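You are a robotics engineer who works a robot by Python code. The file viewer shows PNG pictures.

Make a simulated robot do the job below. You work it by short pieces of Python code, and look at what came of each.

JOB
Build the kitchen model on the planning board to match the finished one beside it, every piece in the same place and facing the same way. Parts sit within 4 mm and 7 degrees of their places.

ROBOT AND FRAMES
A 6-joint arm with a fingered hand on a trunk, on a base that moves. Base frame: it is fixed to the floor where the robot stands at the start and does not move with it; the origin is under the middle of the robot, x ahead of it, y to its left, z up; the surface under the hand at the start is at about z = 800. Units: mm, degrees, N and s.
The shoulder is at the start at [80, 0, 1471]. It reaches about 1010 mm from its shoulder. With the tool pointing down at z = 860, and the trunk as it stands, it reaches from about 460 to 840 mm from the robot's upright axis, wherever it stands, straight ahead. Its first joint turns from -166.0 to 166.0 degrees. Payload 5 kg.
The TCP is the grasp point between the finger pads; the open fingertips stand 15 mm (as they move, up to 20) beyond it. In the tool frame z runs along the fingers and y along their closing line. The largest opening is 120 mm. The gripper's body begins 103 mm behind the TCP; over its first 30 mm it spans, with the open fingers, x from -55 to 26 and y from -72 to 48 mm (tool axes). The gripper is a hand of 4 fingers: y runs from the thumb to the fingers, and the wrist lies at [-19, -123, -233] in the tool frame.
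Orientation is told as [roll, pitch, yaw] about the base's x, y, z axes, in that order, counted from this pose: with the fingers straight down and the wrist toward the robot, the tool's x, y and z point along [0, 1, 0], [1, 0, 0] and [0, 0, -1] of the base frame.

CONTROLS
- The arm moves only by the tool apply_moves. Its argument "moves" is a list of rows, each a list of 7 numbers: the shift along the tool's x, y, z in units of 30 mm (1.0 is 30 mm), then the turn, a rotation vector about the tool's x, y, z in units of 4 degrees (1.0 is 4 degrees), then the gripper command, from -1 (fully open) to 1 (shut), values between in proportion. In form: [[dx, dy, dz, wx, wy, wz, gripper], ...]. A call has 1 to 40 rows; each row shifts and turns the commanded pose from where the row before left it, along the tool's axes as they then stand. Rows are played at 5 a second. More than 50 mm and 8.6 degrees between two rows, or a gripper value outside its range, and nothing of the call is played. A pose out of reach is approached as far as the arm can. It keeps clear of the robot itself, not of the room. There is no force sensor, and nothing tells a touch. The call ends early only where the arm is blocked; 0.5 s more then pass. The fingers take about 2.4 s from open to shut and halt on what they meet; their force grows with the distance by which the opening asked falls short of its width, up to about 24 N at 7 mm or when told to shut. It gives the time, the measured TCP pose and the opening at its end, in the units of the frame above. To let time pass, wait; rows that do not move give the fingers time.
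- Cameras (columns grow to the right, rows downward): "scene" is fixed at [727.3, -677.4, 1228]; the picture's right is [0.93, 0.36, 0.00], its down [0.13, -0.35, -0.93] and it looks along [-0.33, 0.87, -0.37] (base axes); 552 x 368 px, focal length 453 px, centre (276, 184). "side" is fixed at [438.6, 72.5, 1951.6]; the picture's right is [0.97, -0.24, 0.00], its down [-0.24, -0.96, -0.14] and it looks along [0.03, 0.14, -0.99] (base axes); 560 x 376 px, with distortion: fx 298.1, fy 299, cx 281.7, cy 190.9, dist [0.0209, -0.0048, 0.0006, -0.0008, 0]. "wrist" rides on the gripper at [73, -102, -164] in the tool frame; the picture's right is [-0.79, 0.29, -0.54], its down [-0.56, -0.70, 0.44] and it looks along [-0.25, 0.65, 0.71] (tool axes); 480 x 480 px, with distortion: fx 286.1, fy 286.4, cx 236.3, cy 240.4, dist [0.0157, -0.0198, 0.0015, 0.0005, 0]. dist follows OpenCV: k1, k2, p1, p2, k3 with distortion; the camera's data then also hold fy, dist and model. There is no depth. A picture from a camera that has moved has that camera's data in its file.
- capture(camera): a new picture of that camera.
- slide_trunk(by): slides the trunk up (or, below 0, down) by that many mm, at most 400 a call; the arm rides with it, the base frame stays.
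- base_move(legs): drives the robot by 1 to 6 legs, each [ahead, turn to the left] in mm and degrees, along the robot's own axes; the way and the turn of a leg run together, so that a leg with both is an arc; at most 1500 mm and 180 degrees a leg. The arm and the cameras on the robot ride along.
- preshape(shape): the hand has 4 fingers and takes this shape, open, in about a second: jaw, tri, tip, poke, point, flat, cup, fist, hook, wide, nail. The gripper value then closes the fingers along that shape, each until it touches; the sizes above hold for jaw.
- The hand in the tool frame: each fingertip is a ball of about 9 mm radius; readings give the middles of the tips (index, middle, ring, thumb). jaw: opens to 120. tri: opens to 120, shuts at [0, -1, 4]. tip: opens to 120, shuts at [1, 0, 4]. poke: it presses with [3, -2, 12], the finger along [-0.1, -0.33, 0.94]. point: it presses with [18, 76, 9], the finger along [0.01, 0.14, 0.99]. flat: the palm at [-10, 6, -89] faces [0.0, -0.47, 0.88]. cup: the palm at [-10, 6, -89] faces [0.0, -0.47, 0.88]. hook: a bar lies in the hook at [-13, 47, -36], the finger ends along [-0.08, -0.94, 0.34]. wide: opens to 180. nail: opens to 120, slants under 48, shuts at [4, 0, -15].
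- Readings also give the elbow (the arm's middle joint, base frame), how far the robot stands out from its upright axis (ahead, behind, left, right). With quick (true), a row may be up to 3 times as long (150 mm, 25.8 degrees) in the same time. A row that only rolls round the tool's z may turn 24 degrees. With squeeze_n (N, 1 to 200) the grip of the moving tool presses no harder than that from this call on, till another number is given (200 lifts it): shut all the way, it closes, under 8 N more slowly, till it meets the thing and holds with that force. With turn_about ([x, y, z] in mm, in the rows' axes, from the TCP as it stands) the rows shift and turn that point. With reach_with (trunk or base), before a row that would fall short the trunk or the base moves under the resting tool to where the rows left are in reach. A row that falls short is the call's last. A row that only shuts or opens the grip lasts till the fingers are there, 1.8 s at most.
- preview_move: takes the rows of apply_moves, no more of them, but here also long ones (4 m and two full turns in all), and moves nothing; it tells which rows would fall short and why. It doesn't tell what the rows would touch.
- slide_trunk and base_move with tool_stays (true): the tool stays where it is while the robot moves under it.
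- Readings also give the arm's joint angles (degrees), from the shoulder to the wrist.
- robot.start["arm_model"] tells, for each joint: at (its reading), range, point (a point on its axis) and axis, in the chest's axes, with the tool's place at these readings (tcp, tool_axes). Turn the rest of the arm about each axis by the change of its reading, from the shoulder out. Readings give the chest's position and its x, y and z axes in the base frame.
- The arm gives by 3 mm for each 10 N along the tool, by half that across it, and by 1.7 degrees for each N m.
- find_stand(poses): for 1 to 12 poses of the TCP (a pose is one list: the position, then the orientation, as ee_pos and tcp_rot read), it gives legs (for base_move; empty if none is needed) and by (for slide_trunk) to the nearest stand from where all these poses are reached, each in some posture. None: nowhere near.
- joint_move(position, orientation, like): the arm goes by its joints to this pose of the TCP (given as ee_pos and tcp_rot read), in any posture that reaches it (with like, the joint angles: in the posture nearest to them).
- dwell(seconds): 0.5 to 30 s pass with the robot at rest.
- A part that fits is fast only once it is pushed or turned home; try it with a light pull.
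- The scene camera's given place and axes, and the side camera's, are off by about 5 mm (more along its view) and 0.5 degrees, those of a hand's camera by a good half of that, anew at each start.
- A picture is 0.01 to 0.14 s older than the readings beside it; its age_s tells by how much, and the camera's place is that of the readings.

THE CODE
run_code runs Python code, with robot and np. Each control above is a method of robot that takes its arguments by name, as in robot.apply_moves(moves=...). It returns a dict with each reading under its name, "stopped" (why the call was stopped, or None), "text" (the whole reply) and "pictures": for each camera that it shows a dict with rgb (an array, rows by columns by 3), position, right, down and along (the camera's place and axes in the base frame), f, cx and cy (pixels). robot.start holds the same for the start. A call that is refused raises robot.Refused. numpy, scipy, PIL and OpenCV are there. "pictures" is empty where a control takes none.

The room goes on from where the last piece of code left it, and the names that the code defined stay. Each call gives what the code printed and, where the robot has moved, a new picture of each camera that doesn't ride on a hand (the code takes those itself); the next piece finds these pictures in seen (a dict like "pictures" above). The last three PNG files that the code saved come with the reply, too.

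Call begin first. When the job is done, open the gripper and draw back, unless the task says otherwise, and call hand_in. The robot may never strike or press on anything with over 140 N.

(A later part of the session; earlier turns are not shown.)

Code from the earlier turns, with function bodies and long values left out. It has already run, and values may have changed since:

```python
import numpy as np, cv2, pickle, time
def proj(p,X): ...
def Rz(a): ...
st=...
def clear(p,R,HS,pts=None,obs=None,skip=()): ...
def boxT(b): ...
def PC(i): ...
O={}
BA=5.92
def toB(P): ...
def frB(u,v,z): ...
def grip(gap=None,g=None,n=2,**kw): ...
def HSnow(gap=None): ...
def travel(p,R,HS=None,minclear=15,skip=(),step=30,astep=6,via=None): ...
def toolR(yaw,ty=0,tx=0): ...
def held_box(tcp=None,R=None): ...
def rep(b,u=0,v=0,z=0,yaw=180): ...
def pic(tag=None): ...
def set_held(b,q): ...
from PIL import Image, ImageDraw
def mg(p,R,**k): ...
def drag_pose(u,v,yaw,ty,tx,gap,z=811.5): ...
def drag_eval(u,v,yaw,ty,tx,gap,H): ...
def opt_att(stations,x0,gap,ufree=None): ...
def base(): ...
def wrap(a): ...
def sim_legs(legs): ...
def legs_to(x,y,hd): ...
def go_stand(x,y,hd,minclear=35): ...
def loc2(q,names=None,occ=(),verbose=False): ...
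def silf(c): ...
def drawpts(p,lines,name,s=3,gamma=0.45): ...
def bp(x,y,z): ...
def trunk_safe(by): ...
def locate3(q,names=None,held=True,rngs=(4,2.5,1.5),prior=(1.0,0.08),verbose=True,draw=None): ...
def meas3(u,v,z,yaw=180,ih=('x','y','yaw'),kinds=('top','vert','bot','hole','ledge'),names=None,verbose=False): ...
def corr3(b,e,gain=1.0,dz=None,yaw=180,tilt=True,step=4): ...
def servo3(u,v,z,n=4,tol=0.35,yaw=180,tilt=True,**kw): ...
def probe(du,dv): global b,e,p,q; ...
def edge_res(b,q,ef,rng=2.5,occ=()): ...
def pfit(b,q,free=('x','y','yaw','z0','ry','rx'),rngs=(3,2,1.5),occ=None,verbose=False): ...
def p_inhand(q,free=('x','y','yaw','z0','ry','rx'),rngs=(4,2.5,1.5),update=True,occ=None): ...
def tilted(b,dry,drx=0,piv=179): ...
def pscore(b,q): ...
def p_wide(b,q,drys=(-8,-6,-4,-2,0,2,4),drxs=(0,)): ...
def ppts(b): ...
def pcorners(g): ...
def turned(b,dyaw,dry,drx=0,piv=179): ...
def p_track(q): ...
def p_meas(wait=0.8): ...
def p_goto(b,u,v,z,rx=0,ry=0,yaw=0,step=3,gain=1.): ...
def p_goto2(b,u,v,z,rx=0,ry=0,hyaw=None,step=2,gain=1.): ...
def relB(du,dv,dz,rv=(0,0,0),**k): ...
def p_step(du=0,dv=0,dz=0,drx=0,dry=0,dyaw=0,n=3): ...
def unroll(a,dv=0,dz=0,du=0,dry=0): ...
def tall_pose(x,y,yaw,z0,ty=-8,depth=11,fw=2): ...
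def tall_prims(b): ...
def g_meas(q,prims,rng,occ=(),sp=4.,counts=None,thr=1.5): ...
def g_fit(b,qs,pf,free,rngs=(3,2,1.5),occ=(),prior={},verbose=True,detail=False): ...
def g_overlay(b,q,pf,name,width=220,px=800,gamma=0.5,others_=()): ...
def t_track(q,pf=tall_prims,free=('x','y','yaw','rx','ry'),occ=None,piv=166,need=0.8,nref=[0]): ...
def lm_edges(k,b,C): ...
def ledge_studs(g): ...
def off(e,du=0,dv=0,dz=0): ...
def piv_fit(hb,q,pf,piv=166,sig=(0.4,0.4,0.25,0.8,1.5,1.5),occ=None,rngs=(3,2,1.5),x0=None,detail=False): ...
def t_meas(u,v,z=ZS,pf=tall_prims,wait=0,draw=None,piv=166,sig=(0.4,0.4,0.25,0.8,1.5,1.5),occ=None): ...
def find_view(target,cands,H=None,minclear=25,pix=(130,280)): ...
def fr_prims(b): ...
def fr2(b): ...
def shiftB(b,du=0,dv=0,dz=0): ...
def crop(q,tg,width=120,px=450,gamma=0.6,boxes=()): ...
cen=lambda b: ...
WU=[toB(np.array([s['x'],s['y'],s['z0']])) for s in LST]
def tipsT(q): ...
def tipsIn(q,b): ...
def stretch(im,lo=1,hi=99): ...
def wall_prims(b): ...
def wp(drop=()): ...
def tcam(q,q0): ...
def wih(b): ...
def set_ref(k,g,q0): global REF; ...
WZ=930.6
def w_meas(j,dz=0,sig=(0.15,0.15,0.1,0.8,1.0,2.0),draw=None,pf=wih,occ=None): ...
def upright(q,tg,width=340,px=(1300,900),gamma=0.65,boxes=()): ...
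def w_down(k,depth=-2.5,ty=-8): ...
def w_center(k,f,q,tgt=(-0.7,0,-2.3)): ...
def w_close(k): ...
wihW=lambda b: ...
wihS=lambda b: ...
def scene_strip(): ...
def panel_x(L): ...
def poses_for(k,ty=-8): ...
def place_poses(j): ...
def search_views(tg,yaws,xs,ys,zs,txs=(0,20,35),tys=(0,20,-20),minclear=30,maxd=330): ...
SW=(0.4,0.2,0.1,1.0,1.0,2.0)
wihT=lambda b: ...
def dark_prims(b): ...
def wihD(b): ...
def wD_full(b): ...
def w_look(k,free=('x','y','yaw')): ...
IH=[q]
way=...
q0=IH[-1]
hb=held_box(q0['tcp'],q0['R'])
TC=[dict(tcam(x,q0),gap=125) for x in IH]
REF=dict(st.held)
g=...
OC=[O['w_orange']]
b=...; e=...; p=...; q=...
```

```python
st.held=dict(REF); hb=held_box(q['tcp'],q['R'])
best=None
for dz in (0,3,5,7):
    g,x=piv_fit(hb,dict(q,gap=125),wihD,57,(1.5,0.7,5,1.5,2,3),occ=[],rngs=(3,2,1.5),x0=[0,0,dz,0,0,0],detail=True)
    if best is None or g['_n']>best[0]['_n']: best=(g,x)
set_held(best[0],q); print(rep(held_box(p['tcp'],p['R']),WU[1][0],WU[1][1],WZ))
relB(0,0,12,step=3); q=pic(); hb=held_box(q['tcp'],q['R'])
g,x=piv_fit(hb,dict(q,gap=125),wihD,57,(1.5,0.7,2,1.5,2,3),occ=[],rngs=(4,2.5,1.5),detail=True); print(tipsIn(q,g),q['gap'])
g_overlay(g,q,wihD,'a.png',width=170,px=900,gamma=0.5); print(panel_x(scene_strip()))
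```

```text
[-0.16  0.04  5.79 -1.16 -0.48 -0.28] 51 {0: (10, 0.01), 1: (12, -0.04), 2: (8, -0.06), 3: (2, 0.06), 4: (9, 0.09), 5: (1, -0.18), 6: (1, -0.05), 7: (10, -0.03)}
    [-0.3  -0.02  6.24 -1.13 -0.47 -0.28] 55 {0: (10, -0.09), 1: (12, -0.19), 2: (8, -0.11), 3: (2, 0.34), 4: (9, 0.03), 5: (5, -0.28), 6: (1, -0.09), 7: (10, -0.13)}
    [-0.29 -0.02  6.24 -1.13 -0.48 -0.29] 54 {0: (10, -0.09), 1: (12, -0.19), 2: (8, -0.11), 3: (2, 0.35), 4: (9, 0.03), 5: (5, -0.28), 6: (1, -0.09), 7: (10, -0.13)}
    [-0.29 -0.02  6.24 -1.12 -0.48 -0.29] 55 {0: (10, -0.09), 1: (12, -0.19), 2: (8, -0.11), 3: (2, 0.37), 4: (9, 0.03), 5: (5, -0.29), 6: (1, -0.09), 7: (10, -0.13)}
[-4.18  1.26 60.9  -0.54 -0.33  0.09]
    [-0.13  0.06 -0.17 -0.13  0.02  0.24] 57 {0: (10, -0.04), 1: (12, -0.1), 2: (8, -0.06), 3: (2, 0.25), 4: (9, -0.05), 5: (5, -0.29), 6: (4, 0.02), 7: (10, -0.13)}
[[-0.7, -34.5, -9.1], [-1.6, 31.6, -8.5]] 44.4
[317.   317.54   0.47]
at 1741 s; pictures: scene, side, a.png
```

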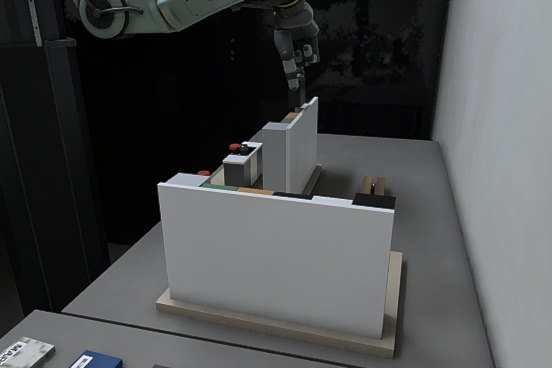

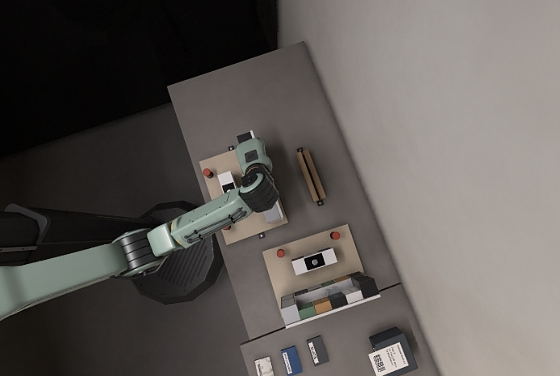

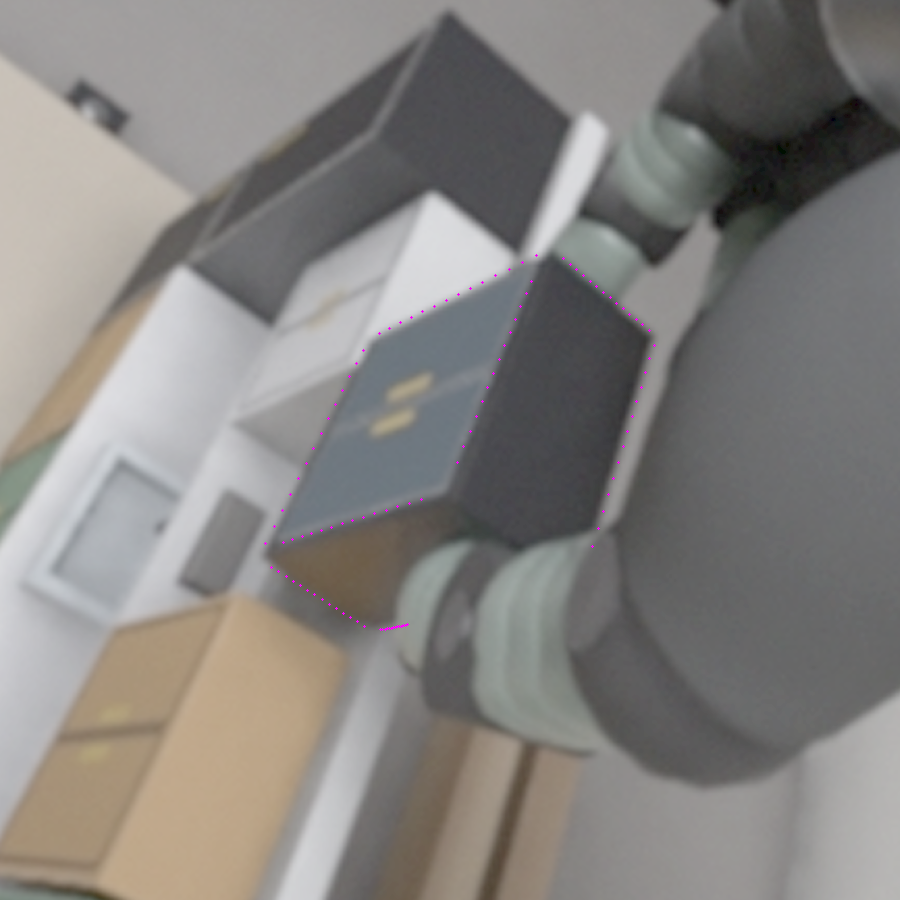

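```python
ray=cen(g)-q['position']; ray/=np.linalg.norm(ray); dd=ray*(1.3/abs(ray[2])); print(dd.round(2))
g2=dict(g,x=g['x']+dd[0],y=g['y']+dd[1],z0=g['z0']+dd[2])
g3,x=piv_fit(g2,dict(q,gap=125),wihD,51,(1.0,0.5,0.05,1.5,1.0,3),occ=[],rngs=(2.5,1.5),detail=True); print(tipsIn(q,g3))
st.held['b']=dict(g3); set_held(g3,q); REF=dict(st.held)
def w_meas(j,dz=0,sig=(0.15,0.15,0.1,0.8,1.0,2.0),draw=None,pf=wih,occ=None,piv=51):
    q=pic(); st.held=dict(REF); g,x=piv_fit(held_box(q['tcp'],q['R']),dict(q,gap=125),pf,piv,sig,occ=occ,rngs=(3,2,1.5)); set_held(g,q)
    p=locate3(q,verbose=bool(draw),draw=draw); b=held_box(p['tcp'],p['R']); e=np.array(rep(b,WU[j][0],WU[j][1],WZ)); print('  in hand',x.round(2),g['_n'],'at',e,'tcp',toB(p['tcp']).round(1),'cmd',toB(st.cp).round(1),q['gap']); return q,p,b,e
SW=(0.4,0.2,0.15,1.0,0.6,2.0)
q,p,b,e=w_meas(1,pf=wihD,occ=OC,sig=SW)
relB(0,0.1-e[1],65-e[2],step=3); q,p,b,e=w_meas(1,pf=wihD,occ=OC,sig=SW)
for k,j,sel in (('w_white',0,(0,2,3,6,7,8)),('w_orange',2,(2,3,5,6))):
    g=g_fit(O[k],[p],lambda b_:[x for i,x in enumerate(wall_prims(b_)) if i in sel],('x','y','yaw'),occ=[b]+[o for n_,o in O.items() if n_!=k],verbose=False); print(k,rep(g,WU[j][0],WU[j][1],WZ))
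Image.fromarray(crop(p,cen(b),width=170,px=900,boxes=[b],gamma=0.5)).save('a.png')
```

```text
[ 0.63  0.81 -1.3 ]
    [ 0.02  0.12  0.01  0.16  0.37 -0.28] 55 {0: (10, -0.08), 1: (12, 0.02), 2: (8, -0.21), 3: (2, 0.03), 4: (9, 0.28), 5: (5, -0.58), 6: (4, 0.22), 7: (10, -0.11)}
[[-0.1, -33.6, -7.6], [-0.8, 32.5, -7.4]]
  in hand [-0.03 -0.01  0.09  0.01 -0.01  0.01] 55 at [-3.78  1.68 71.23 -0.52  0.07  0.06] tcp [   6.4   27.8 1057.6] cmd [   7.    25.7 1057.1] 44.4
  in hand [-0.05  0.05  0.13  0.11 -0.05  0.18] 55 at [-3.65  0.21 65.   -0.43  0.02  0.23] tcp [   6.4   26.2 1051.3] cmd [   7.    24.2 1050.8] 44.4
w_white [-0.32  0.41  0.    1.15  0.    0.  ]
w_orange [-0.52  0.36  0.    0.28  0.    0.  ]
at 1743 s; pictures: scene, side, a.png
```

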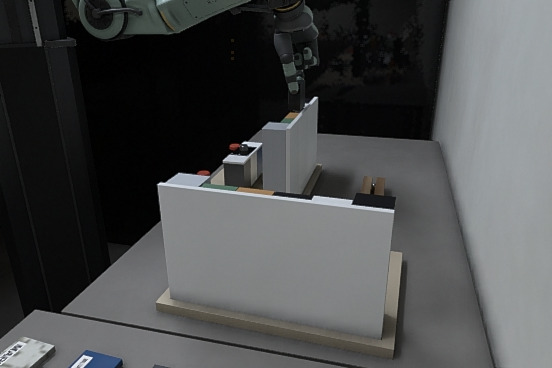

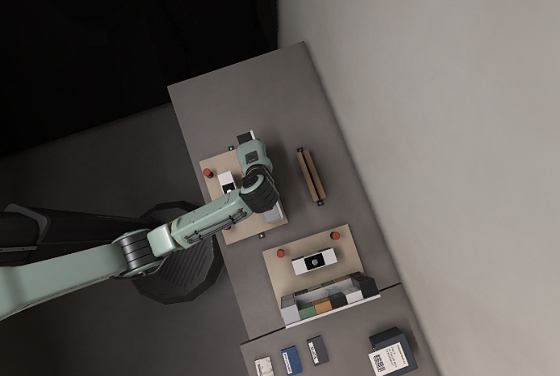

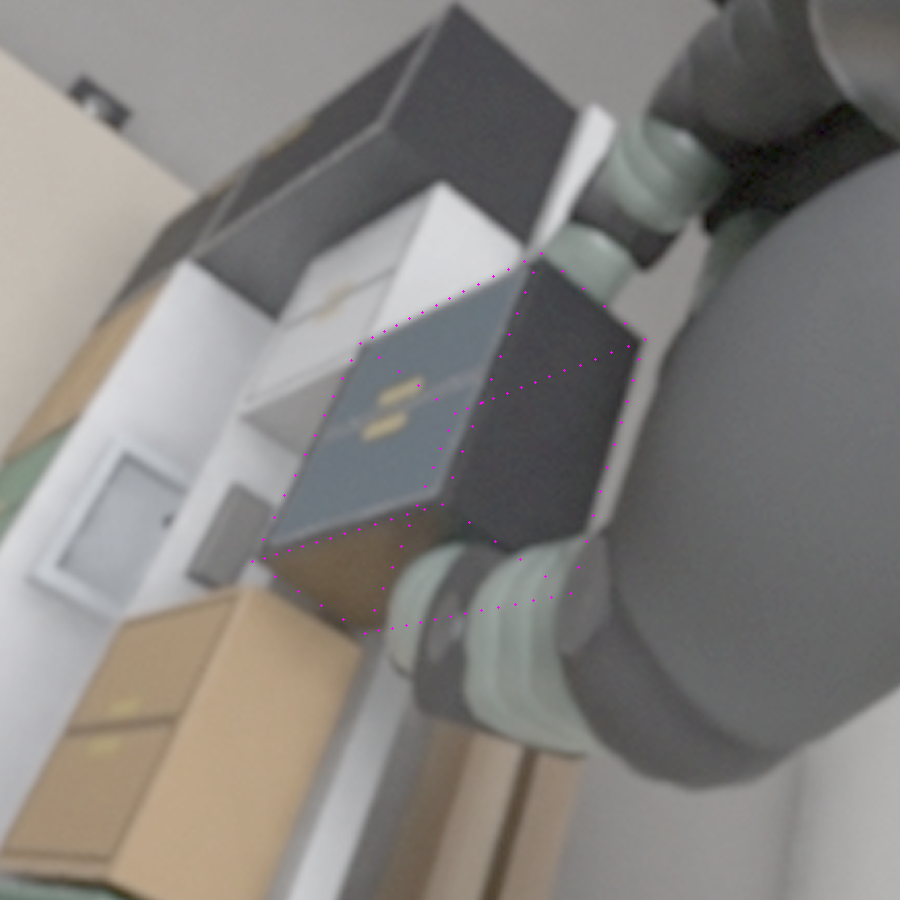

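```python
SZ=(0.4,0.2,1.0,1.0,0.6,2.0)
relB(0,-0.2,-3.5,step=2); q,p,b,e=w_meas(1,pf=wihD,occ=OC,sig=SZ)
for i in range(4):
    z_prev=e[2]; relB(0,0,-1.6,step=2); q,p,b,e=w_meas(1,pf=wihD,occ=OC,sig=SZ)
    slip=REF['ct'][2]-st.held['ct'][2]; print('slip %.1f'%slip)
    if slip>1.2 or abs(e[1])>1.2: print('stop'); break
Image.fromarray(crop(p,cen(b),width=170,px=900,boxes=[b],gamma=0.5)).save('a.png')
```

```text
in hand [-0.21 -0.14  0.47  0.02  0.12  0.  ] 55 at [-4.6  -0.09 61.11 -0.49  0.19  0.07] tcp [   5.7   26.2 1047.1] cmd [   7.    24.  1047.3] 44.4
  in hand [-0.29 -0.25  0.6  -0.13  0.46 -0.04] 54 at [-4.64 -0.56 60.05 -0.65  0.5   0.05] tcp [   5.8   26.1 1045.9] cmd [   7.    24.  1045.7] 44.4
slip 0.7
  in hand [-0.26 -0.25  0.57 -0.12  0.27  0.01] 57 at [-4.12 -0.16 57.73 -0.63  0.3   0.04] tcp [   6.3   26.3 1043.6] cmd [   7.    24.  1044.1] 44.4
slip 0.6
  in hand [-0.2  -0.16  0.46 -0.    0.14  0.03] 58 at [-3.92  0.24 56.4  -0.53  0.23  0.08] tcp [   6.4   26.6 1042.4] cmd [   7.    24.  1042.5] 44.4
slip 0.5
  in hand [-0.23 -0.19  0.52 -0.04  0.15  0.09] 54 at [-3.81  0.06 55.32 -0.56  0.18  0.15] tcp [   6.5   26.4 1041.3] cmd [   7.    24.  1040.9] 44.4
slip 0.5
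at 1748 s; pictures: scene, side, a.png
```

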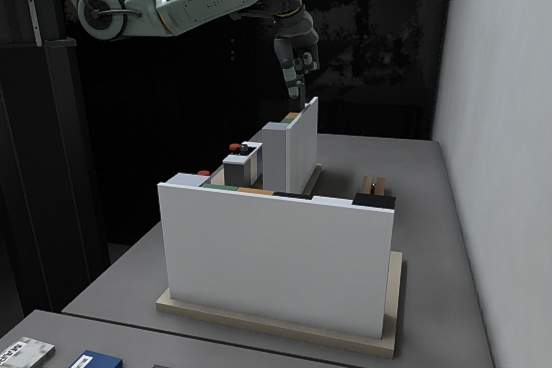

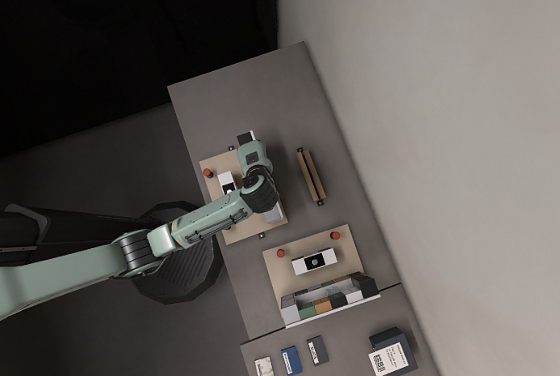

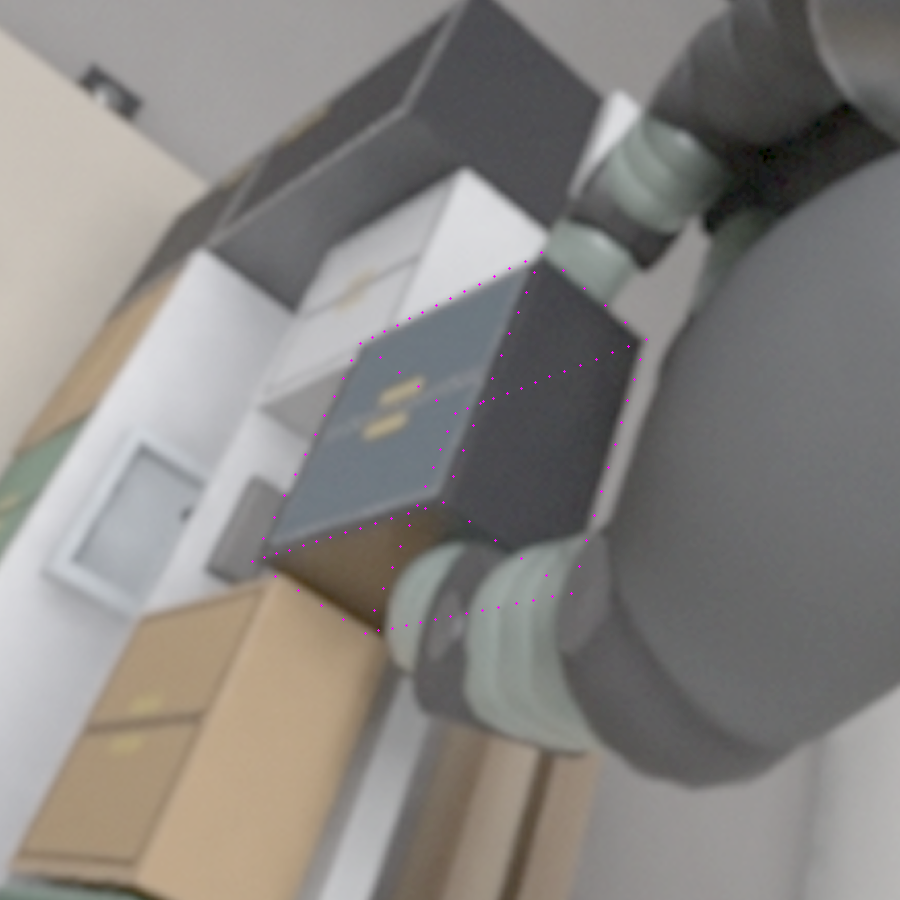

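```python
wihD2=lambda b:[p for i,p in enumerate(wihD(b)) if i not in(3,6)]
for dz,du in ((45,-3.5),(33,-2.8),(25.5,-1.8),(22.6,-1.2)):
    relB(0.7*(du-e[0]),-0.4*e[1],dz-e[2],step=3); q,p,b,e=w_meas(1,pf=wihD2,occ=OC,sig=SW)
    if abs(e[1])>1.1 or abs(e[2]-dz)>2: print('stop'); break
print(panel_x(scene_strip()))
Image.fromarray(crop(p,cen(b),width=170,px=900,boxes=[b],gamma=0.5)).save('a.png')
```

```text
in hand [-0.03  0.    0.09  0.09 -0.12  0.01] 48 at [-3.07  0.25 44.05 -0.43 -0.02 -0.01] tcp [   7.2   26.2 1030.4] cmd [   7.2   23.9 1030.6] 44.4
  in hand [-0.03  0.03  0.1   0.34 -0.51  0.08] 48 at [-2.5   0.85 32.81 -0.2  -0.41  0.06] tcp [   7.7   26.5 1019.2] cmd [   7.4   23.8 1019.6] 44.4
  in hand [-0.04  0.01  0.1   0.17 -0.21  0.08] 53 at [-3.45 -1.25 27.52 -0.35 -0.39  0.33] tcp [   6.5   24.4 1013.9] cmd [   7.9   23.5 1012.3] 44.4
stop
[317.06 317.52   0.47]
at 1753 s; pictures: scene, side, a.png
```

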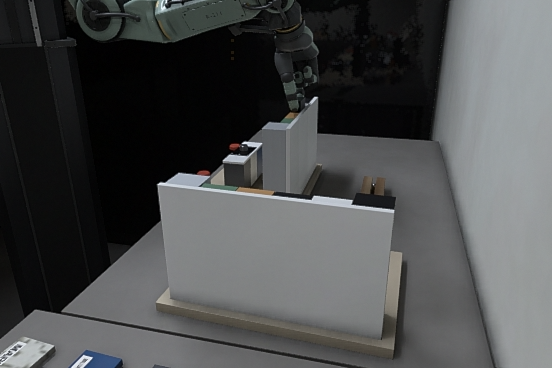

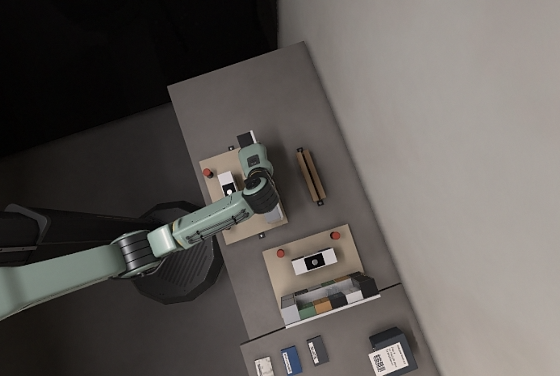

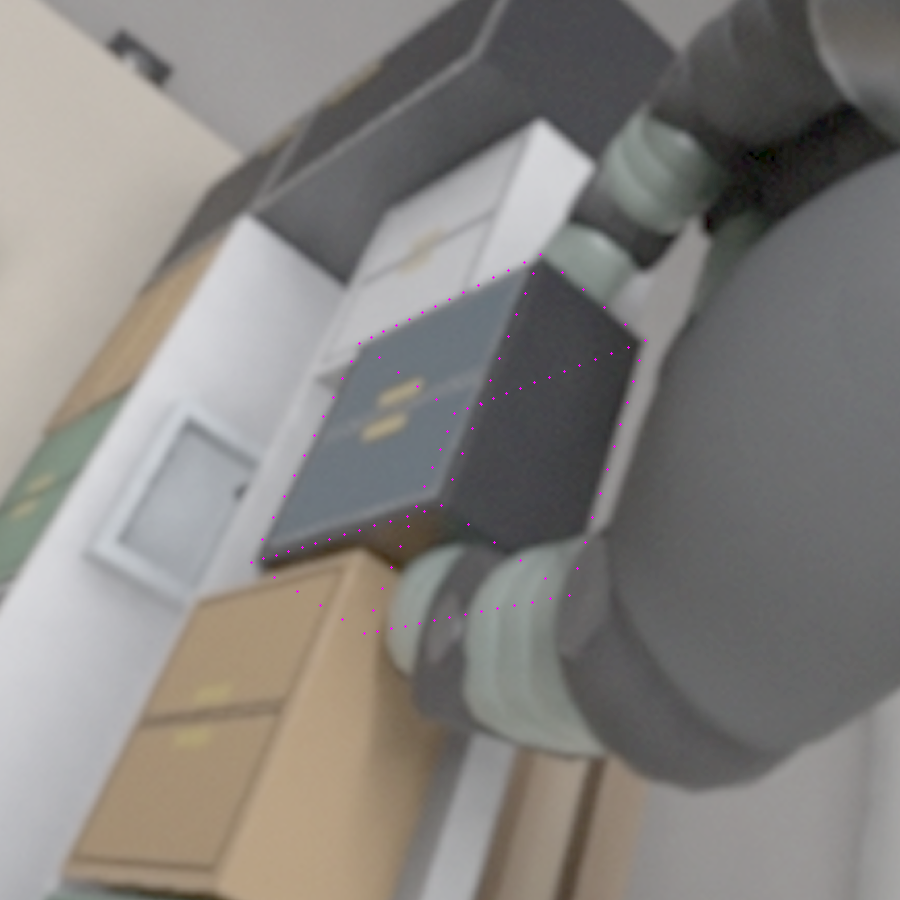

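```python
def w_meas2(j,**k):
    q,p,b,e=w_meas(j,**k); ray=cen(b)-p['position']; ray=Rz(BA).T@(ray/abs(ray[2])); dz=p['tcp'][2]-(0.5*(st.cp[2]+q['tcp'][2])+0.1)
    e=e.copy(); e[:3]+=ray*dz*0.8; print('     -> ',e.round(2),'read',toB(q['tcp']).round(1)); return q,p,b,e
q,p,b,e=w_meas2(1,pf=wihD2,occ=OC,sig=SW)
relB(0.7*(-1.2-e[0]),0.6*(0.1-e[1]),1008.4-st.cp[2],step=2); q,p,b,e=w_meas2(1,pf=wihD2,occ=OC,sig=SW,draw='b.png'); print(panel_x(scene_strip()))
```

```text
in hand [-0.03  0.01  0.1   0.15 -0.18  0.09] 53 at [-3.48 -1.3  27.57 -0.4  -0.34  0.33] tcp [   6.4   24.4 1013.9] cmd [   7.9   23.5 1012.3] 44.4
     ->  [-3.04 -0.84 26.76 -0.4  -0.34  0.33] read [   6.7   24.6 1013.4]
loc3 n 357 e [-1.04 -0.68  1.46  0.19  0.24  0.11] mad 0.34 {'board': 38, 'orange': 13, 'top_isl': 24, 'oven': 7, 'top_long': 58, 'panel': 33, 'tallK': 71, 'fridge': 1, 'w_orange': 48, 'w_white': 33, 'w_green': 31}
  in hand [-0.08  0.05  0.15  0.56 -0.78  0.04] 49 at [-2.37 -0.31 23.41  0.01 -0.94  0.27] tcp [   7.6   24.8 1009.7] cmd [   9.2   24.1 1008.4] 44.4
     ->  [-1.81  0.28 22.37  0.01 -0.94  0.27] read [   8.7   25.4 1008.3]
[317.06 317.52   0.47]
at 1755 s; pictures: scene, side, b.png
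```

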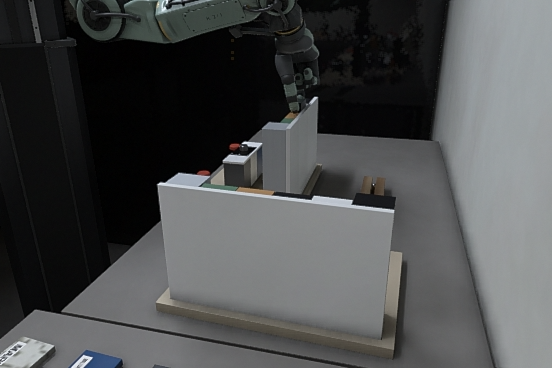

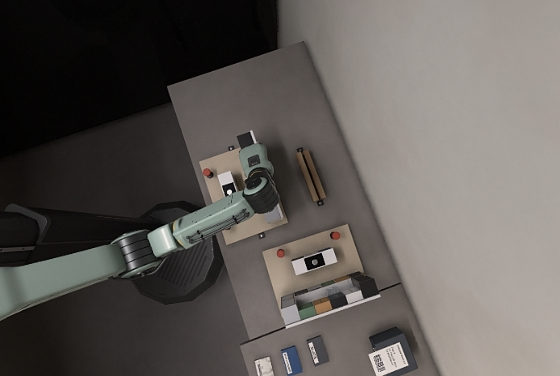

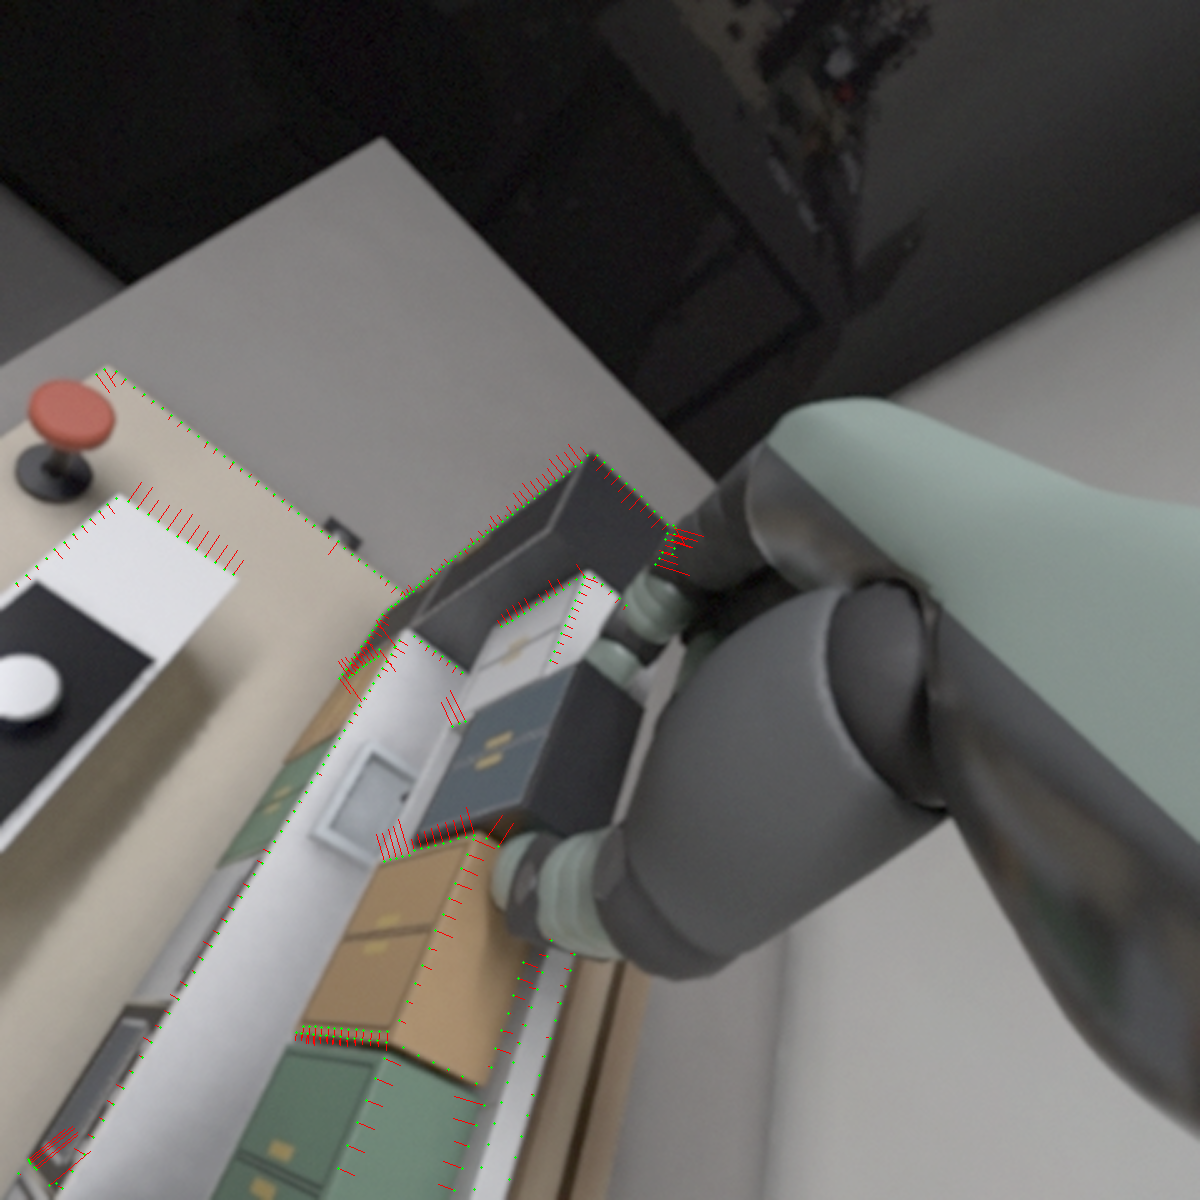

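```python
relB(0.8,0.7,0,step=2); q,p,b,e=w_meas2(1,pf=wihD2,occ=OC,sig=SW); print(panel_x(scene_strip()))
```

```text
in hand [-0.1  -0.01  0.08  0.85 -0.34 -1.63] 50 at [-2.36  2.37 21.61  0.33 -0.22 -1.63] tcp [   9.4   28.2 1008. ] cmd [  10.    24.8 1008.4] 44.4
     ->  [-2.68  2.02 22.22  0.33 -0.22 -1.63] read [  10.1   27.1 1008.9]
[317.07 317.53   0.47]
at 1756 s; pictures: scene, side
```

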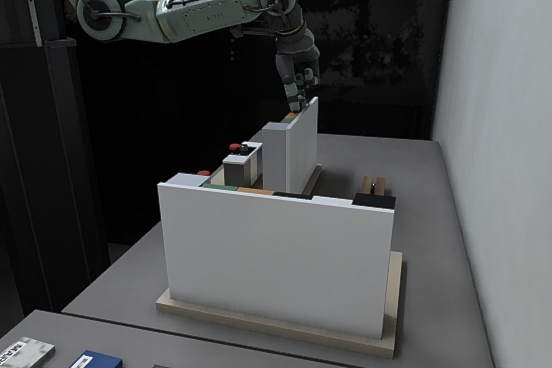

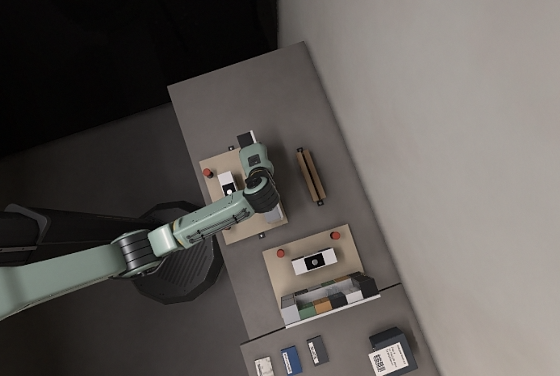

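```python
relB(-0.3,-0.9,0.3,step=2); q,p,b,e=w_meas2(1,pf=wihD2,occ=OC,sig=(0.4,0.2,0.15,1.0,0.6,3.0)); print(panel_x(scene_strip()))
Image.fromarray(crop(p,cen(b),width=170,px=900,boxes=[b],gamma=0.5)).save('a.png')
```

```text
in hand [-0.1   0.04  0.11  0.55 -0.35 -0.29] 51 at [-1.8   1.35 21.54  0.04 -0.2  -0.31] tcp [   8.8   27.1 1007.9] cmd [   9.7   23.9 1008.7] 44.4
     ->  [-2.16  0.97 22.22  0.04 -0.2  -0.31] read [   8.6   26.  1008.6]
[317.07 317.52   0.47]
at 1757 s; pictures: scene, side, a.png
```

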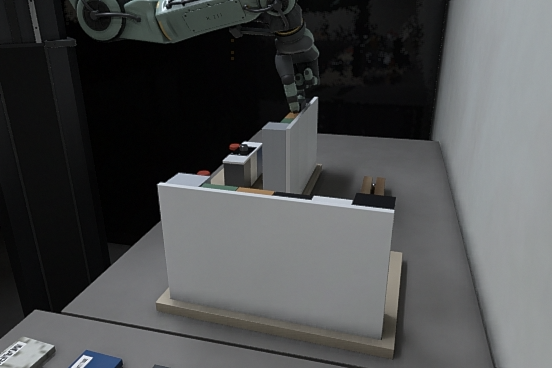

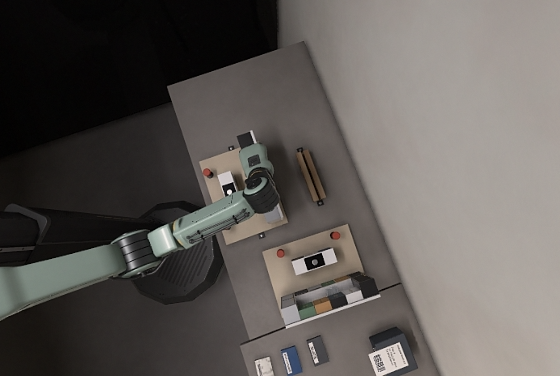

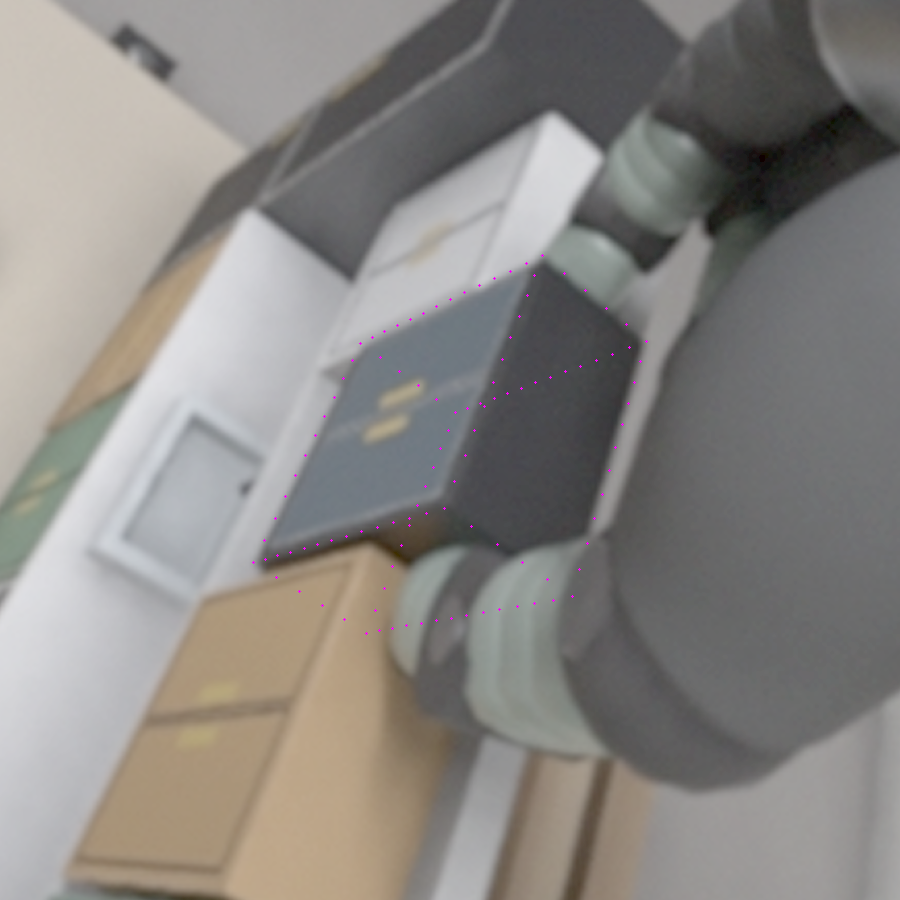

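```python
SW3=(0.4,0.2,0.15,1.0,0.6,3.0)
corr3(dict(b,ry=b['ry']-0.5,rx=0,yaw=BA+180),off(e,-1.0,0.3,e[2]),step=2)
q,p,b,e=w_meas2(1,pf=wihD2,occ=OC,sig=SW3); print(panel_x(scene_strip()))
for i in range(3):
    if -0.5<e[0] and abs(e[1]-0.1)<0.5: break
    relB(np.clip(0.6*(-0.2-e[0]),-0.6,0.6),np.clip(0.4*(0.1-e[1]),-0.5,0.5),0,step=2); q,p,b,e=w_meas2(1,pf=wihD2,occ=OC,sig=SW3); px_=panel_x(scene_strip()); print(px_)
    if px_[1]>317.65: break
```

```text
in hand [-0.21  0.05  0.17  0.36 -0.28 -0.58] 44 at [-0.72  0.4  21.85 -0.22 -0.27  0.33] tcp [   9.3   26.1 1008.1] cmd [  10.1   23.3 1008.7] 44.7
     ->  [-0.61  0.51 21.65 -0.22 -0.27  0.33] read [   9.5   25.1 1006.9]
[317.07 317.55   0.5 ]
  in hand [-0.25  0.04  0.2   0.43 -0.33 -0.74] 46 at [-0.64  0.59 22.74 -0.11 -0.38  0.12] tcp [   9.6   26.2 1009. ] cmd [  10.3   23.1 1008.7] 44.7
     ->  [-0.56  0.68 22.59 -0.11 -0.38  0.12] read [   9.3   25.2 1008.8]
[317.05 317.51   0.47]
  in hand [-0.25  0.04  0.21  0.45 -0.36 -0.7 ] 46 at [-0.58  0.64 22.7  -0.09 -0.41  0.15] tcp [   9.7   26.2 1009. ] cmd [  10.5   22.9 1008.7] 44.7
     ->  [-0.52  0.71 22.59 -0.09 -0.41  0.15] read [   9.4   25.2 1008.8]
[317.06 317.52   0.47]
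  in hand [-0.25  0.11  0.19  0.68 -1.12 -0.23] 46 at [-0.71  0.34 22.2   0.17 -1.18  0.56] tcp [   9.1   25.2 1008.5] cmd [  10.7   22.6 1008.7] 44.7
     ->  [-0.68  0.37 22.15  0.17 -1.18  0.56] read [   9.7   23.9 1007.9]
[317.05 317.52   0.47]
at 1761 s; pictures: scene, side
```

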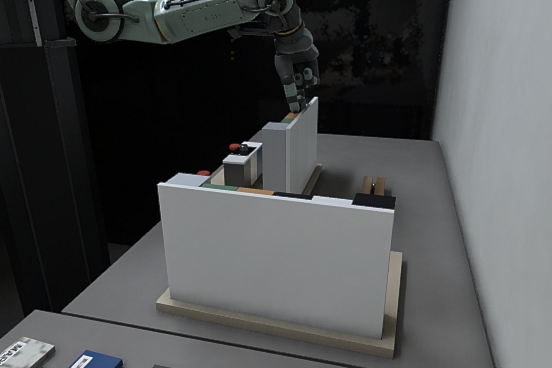

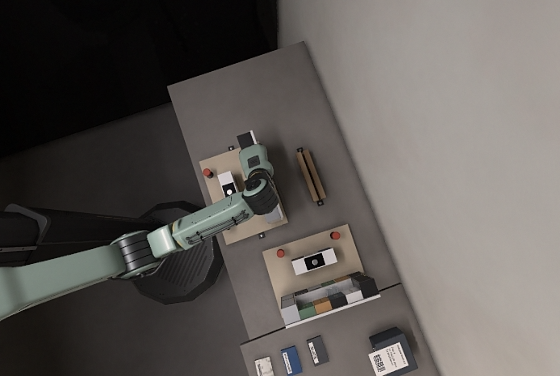

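```python
ok=False
for i in range(4):
    mid=e[1]+e[4]*0.5
    relB(0.1,np.clip(0.5*(0.55-mid),-0.5,0.5),0,step=2); q,p,b,e=w_meas2(1,pf=wihD2,occ=OC,sig=SW3); px_=panel_x(scene_strip()); print(px_)
    if -0.8<e[0] and 0.1<e[1]<1.0 and abs(e[4])<0.65 and e[5]>-0.25 and px_[1]<317.7: ok=True; break
print(ok)
```

```text
in hand [-0.28  0.07  0.17  1.02 -1.51 -0.86] 38 at [-0.14  1.03 22.07  0.46 -1.53 -0.03] tcp [  10.3   25.6 1008.4] cmd [  10.8   23.  1008.7] 44.7
     ->  [-0.22  0.94 22.22  0.46 -1.53 -0.03] read [  10.1   24.3 1008.2]
[317.07 317.53   0.47]
  in hand [-0.2   0.03  0.16  0.2  -0.07 -0.49] 43 at [-0.84  0.5  22.69 -0.36 -0.07  0.35] tcp [   9.2   26.4 1009. ] cmd [  10.9   23.2 1008.7] 44.7
     ->  [-0.89  0.45 22.78 -0.36 -0.07  0.35] read [   9.5   25.4 1009.3]
[317.07 317.53   0.47]
  in hand [-0.22  0.11  0.18  0.77 -0.91 -0.51] 46 at [ 0.29  1.75 22.52  0.23 -0.94  0.34] tcp [  10.3   26.8 1008.8] cmd [  11.    23.3 1008.7] 44.7
     ->  [ 0.23  1.69 22.62  0.23 -0.94  0.34] read [   9.9   25.3 1009. ]
[317.05 317.53   0.47]
  in hand [-0.26  0.08  0.19  0.82 -1.08 -0.65] 43 at [-0.38  0.78 22.01  0.28 -1.09  0.12] tcp [   9.9   25.7 1008.3] cmd [  11.1   22.9 1008.7] 44.7
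     ->  [-0.72  0.43 22.62  0.28 -1.09  0.12] read [   9.1   24.5 1009.2]
[317.05 317.53   0.47]
False
at 1765 s; pictures: scene, side
```

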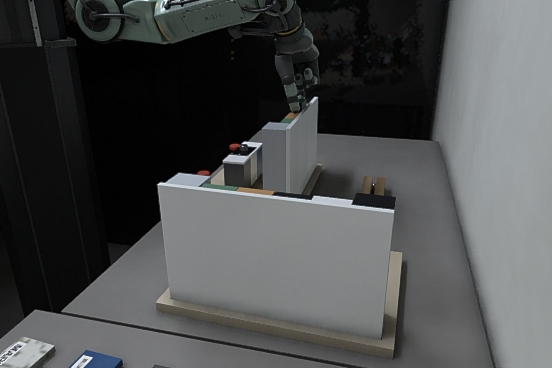

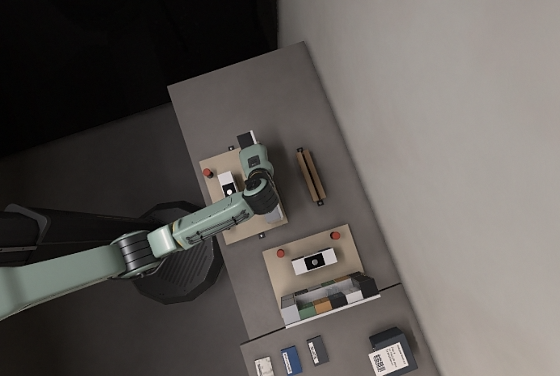

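```python
def handles(x,c0):
    im=(x['rgb'].astype(float)/255)**2.2; y=np.clip((im[...,0]-im[...,2])/(im.mean(2)+1e-3)*0+ (im[...,0]-im[...,2]),0,None); r0,c0_=int(c0[1]),int(c0[0]); w=y[r0-11:r0+12,c0_-10:c0_+11]; w=np.clip(w-0.15*w.max(),0,None)
    Y,X=np.mgrid[r0-11:r0+12,c0_-10:c0_+11]; return np.array([(w*X).sum(),(w*Y).sum()])/w.sum()
Rb,c=boxT(b); c0=np.ravel(proj(p,c+Rb@np.array([13.5,0,28])))
for i in range(q['id']-21,q['id']+1):
    x=PC(i); print(i,handles(x,c0).round(2),toB(x['tcp']).round(1))
# sensitivity
for nm,bb in (('rx-1',turned(b,0,0,-1,51)),('ry-1',turned(b,0,-1,0,51)),('yaw+1',turned(b,1,0,0,51))):
    R2,c2=boxT(bb); print(nm,(np.ravel(proj(p,c2+R2@np.array([13.5,0,28])))-c0).round(2))
```

```text
555 [196.97 300.19] [   5.7   27.5 1057.3]
556 [196.95 300.17] [   5.5   24.4 1051. ]
557 [196.97 300.15] [   5.5   25.6 1046.7]
558 [196.87 300.26] [   5.4   24.6 1046.1]
559 [196.9  300.25] [   6.8   25.3 1043.8]
560 [196.93 300.18] [   6.4   26.  1043.2]
561 [196.94 300.23] [   6.1   24.9 1041.6]
562 [196.94 300.19] [   6.7   24.9 1030.7]
563 [196.96 300.11] [   7.7   25.6 1019.3]
564 [196.93 300.19] [   6.8   24.6 1013.4]
565 [196.99 300.17] [   6.7   24.6 1013.4]
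566 [196.94 300.13] [   8.7   25.4 1008.3]
567 [196.42 299.85] [  10.1   27.1 1008.9]
568 [196.8  300.07] [   8.6   26.  1008.6]
569 [196.81 299.94] [   9.5   25.1 1006.9]
570 [196.84 299.87] [   9.3   25.2 1008.8]
571 [196.91 299.78] [   9.4   25.2 1008.8]
572 [196.98 300.  ] [   9.7   23.9 1007.9]
573 [196.85 299.89] [  10.1   24.3 1008.2]
574 [196.87 299.93] [   9.5   25.4 1009.3]
575 [196.8  299.91] [   9.9   25.3 1009. ]
576 [196.8  299.97] [   9.1   24.5 1009.2]
rx-1 [ 0.21 -0.46]
ry-1 [-0.23 -0.36]
yaw+1 [-0.12  0.26]
at 1765 s; pictures: none, as the robot has not moved
```

```python
SW4=(0.2,0.1,0.1,0.25,0.15,3.0)
for i in range(3):
    relB(0.5,0.1 if i==0 else 0,0,step=2); q,p,b,e=w_meas2(1,pf=wihD2,occ=OC,sig=SW4); px_=panel_x(scene_strip()); h_=handles(q,c0); print(px_,h_.round(2))
    if px_[1]>317.6 or px_[2]<0.42 or h_[1]<299.72: break
```

```text
in hand [-0.27  0.07  0.16  0.42 -0.1  -0.98] 30 at [-0.7  -0.18 22.25 -0.11 -0.12 -0.15] tcp [   9.8   25.6 1008.6] cmd [  11.6   23.  1008.7] 44.7
     ->  [-0.94 -0.43 22.68 -0.11 -0.12 -0.15] read [   9.2   24.5 1009.3]
[317.04 317.52   0.47] [196.83 299.93]
  in hand [-0.32  0.09  0.13  0.25 -0.73 -1.92] 30 at [-0.55  0.8  22.02 -0.32 -0.75 -1.  ] tcp [  10.8   26.  1008.3] cmd [  12.1   23.  1008.7] 44.7
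     ->  [-0.71  0.63 22.32 -0.32 -0.75 -1.  ] read [  11.5   25.1 1008.5]
[317.08 317.56   0.5 ] [196.69 299.69]
at 1766 s; pictures: scene, side
```

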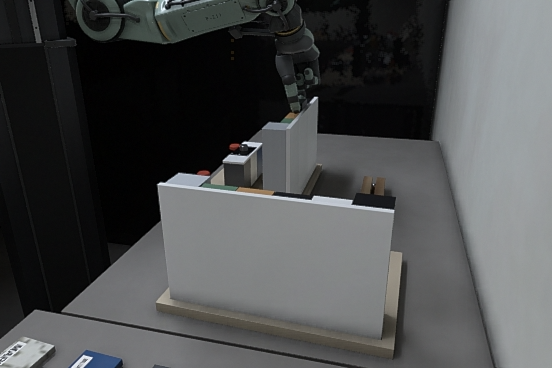

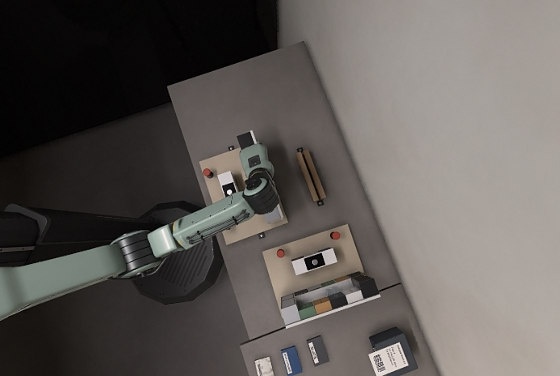

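```python
corr3(dict(b,ry=-1.3,rx=0,yaw=BA+180),np.array([-0.2,0,0,0,0,0.]),step=2)
q,p,b,e=w_meas2(1,pf=wihD2,occ=OC,sig=SW4); px_=panel_x(scene_strip()); print(px_,handles(q,c0).round(2))
Image.fromarray(crop(p,cen(b),width=170,px=900,boxes=[b],gamma=0.5)).save('a.png')
```

```text
in hand [-0.22  0.21  0.13  0.51 -0.98 -2.02] 34 at [-0.44 -1.15 22.85  0.04 -1.05  0.07] tcp [   9.7   23.7 1009.2] cmd [  11.1   23.2 1008.7] 44.7
     ->  [-0.13 -0.83 22.31  0.04 -1.05  0.07] read [  10.5   24.  1008.1]
[317.08 317.54   0.46] [196.63 299.42]
at 1768 s; pictures: scene, side, a.png
```

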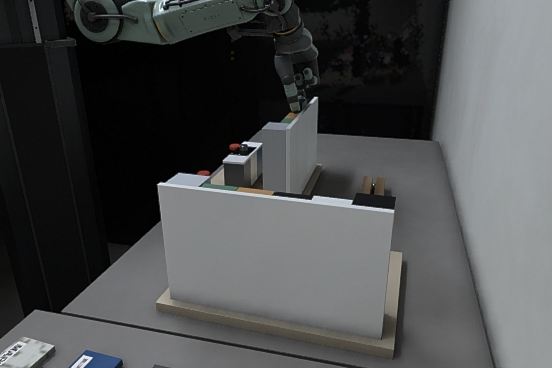

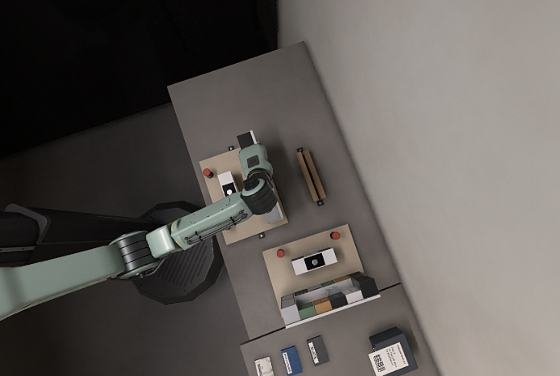

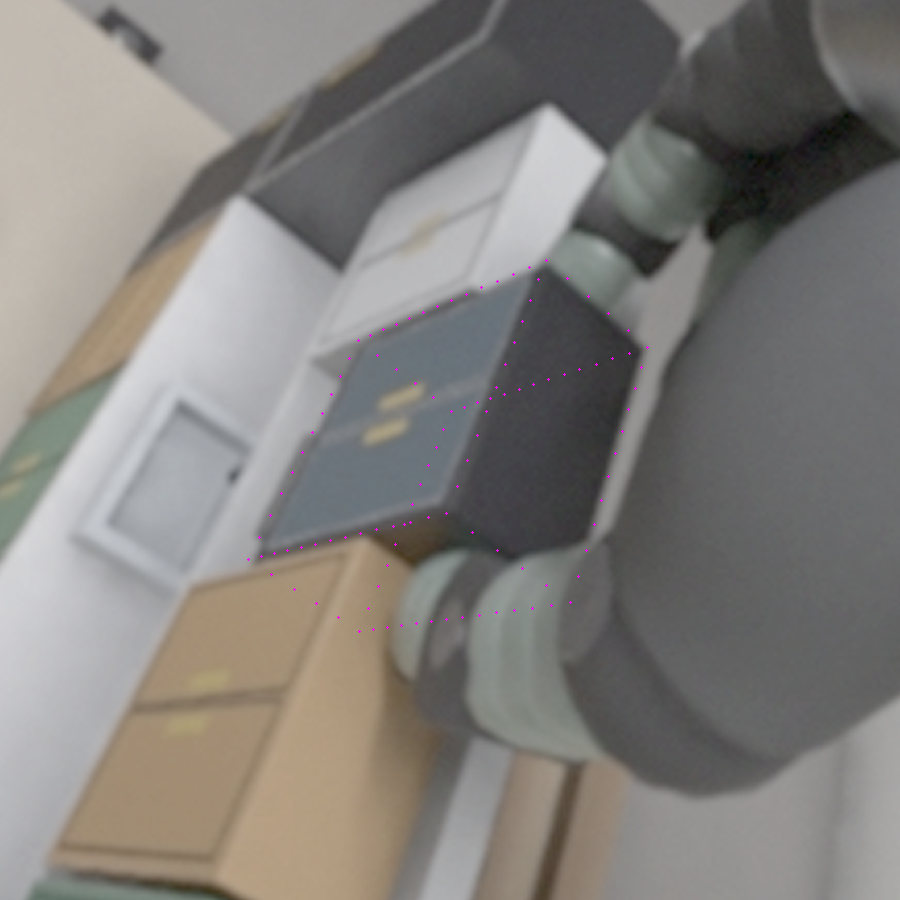

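```python
def hsolve(h_):
    A=np.array([[0.21,-0.23],[-0.46,-0.36]]); return -np.linalg.solve(A,h_-np.array([196.95,300.17]))   # rx, ry in hand
for i in range(5):
    tv=toB(p['tcp'])[1]+(p['tcp'][2]-1008.7)*0.6
    if abs(tv-26.15)<0.45: break
    relB(0,np.clip(0.45*(26.15-tv),-0.7,0.7),0,step=2); q,p,b,e=w_meas2(1,pf=wihD2,occ=OC,sig=SW4); px_=panel_x(scene_strip()); h_=handles(q,c0); print(px_,h_.round(2),hsolve(h_).round(2))
print(tv)
```

```text
in hand [-0.19  0.17  0.14  0.21 -0.33 -2.21] 35 at [ 0.12  0.05 22.57 -0.33 -0.1  -0.29] tcp [  10.6   25.8 1008.9] cmd [  11.1   23.9 1008.7] 44.7
     ->  [ 0.14  0.07 22.53 -0.33 -0.1  -0.29] read [  10.7   24.4 1008.8]
[317.05 317.53   0.47] [196.6  299.32] [-0.39 -1.88]
25.92410078876225
at 1768 s; pictures: scene, side
```

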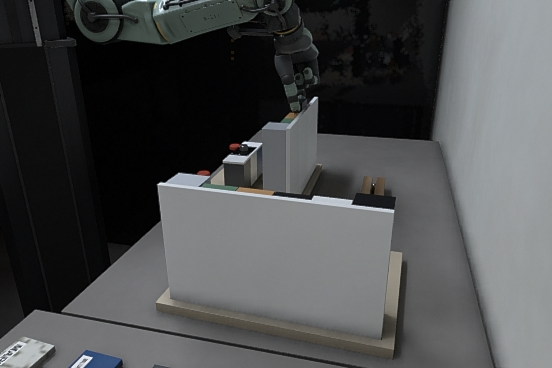

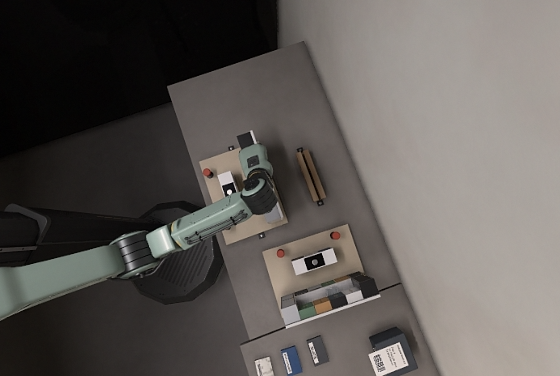

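```python
grip(52.5,n=3); q=pic(); print('released',panel_x(scene_strip()))
st.held=None; P_=frB(WU[1][0],WU[1][1],WZ); O['w_dark']=dict(b,x=P_[0],y=P_[1],z0=WZ,yaw=BA+180,rx=0,ry=0)
p=locate3(q); Image.fromarray(crop(p,cen(O['w_dark']),width=170,px=900,boxes=[O['w_dark']],gamma=0.5)).save('a.png')
```

```text
released [317.05 317.53   0.47]
loc3 n 404 e [-0.15  1.26 -0.02 -0.13  0.38  0.1 ] mad 0.36 {'board': 38, 'orange': 13, 'top_isl': 22, 'oven': 13, 'top_long': 58, 'panel': 53, 'tallK': 75, 'w_orange': 56, 'w_white': 45, 'w_green': 31}
at 1771 s; pictures: scene, side, a.png
```

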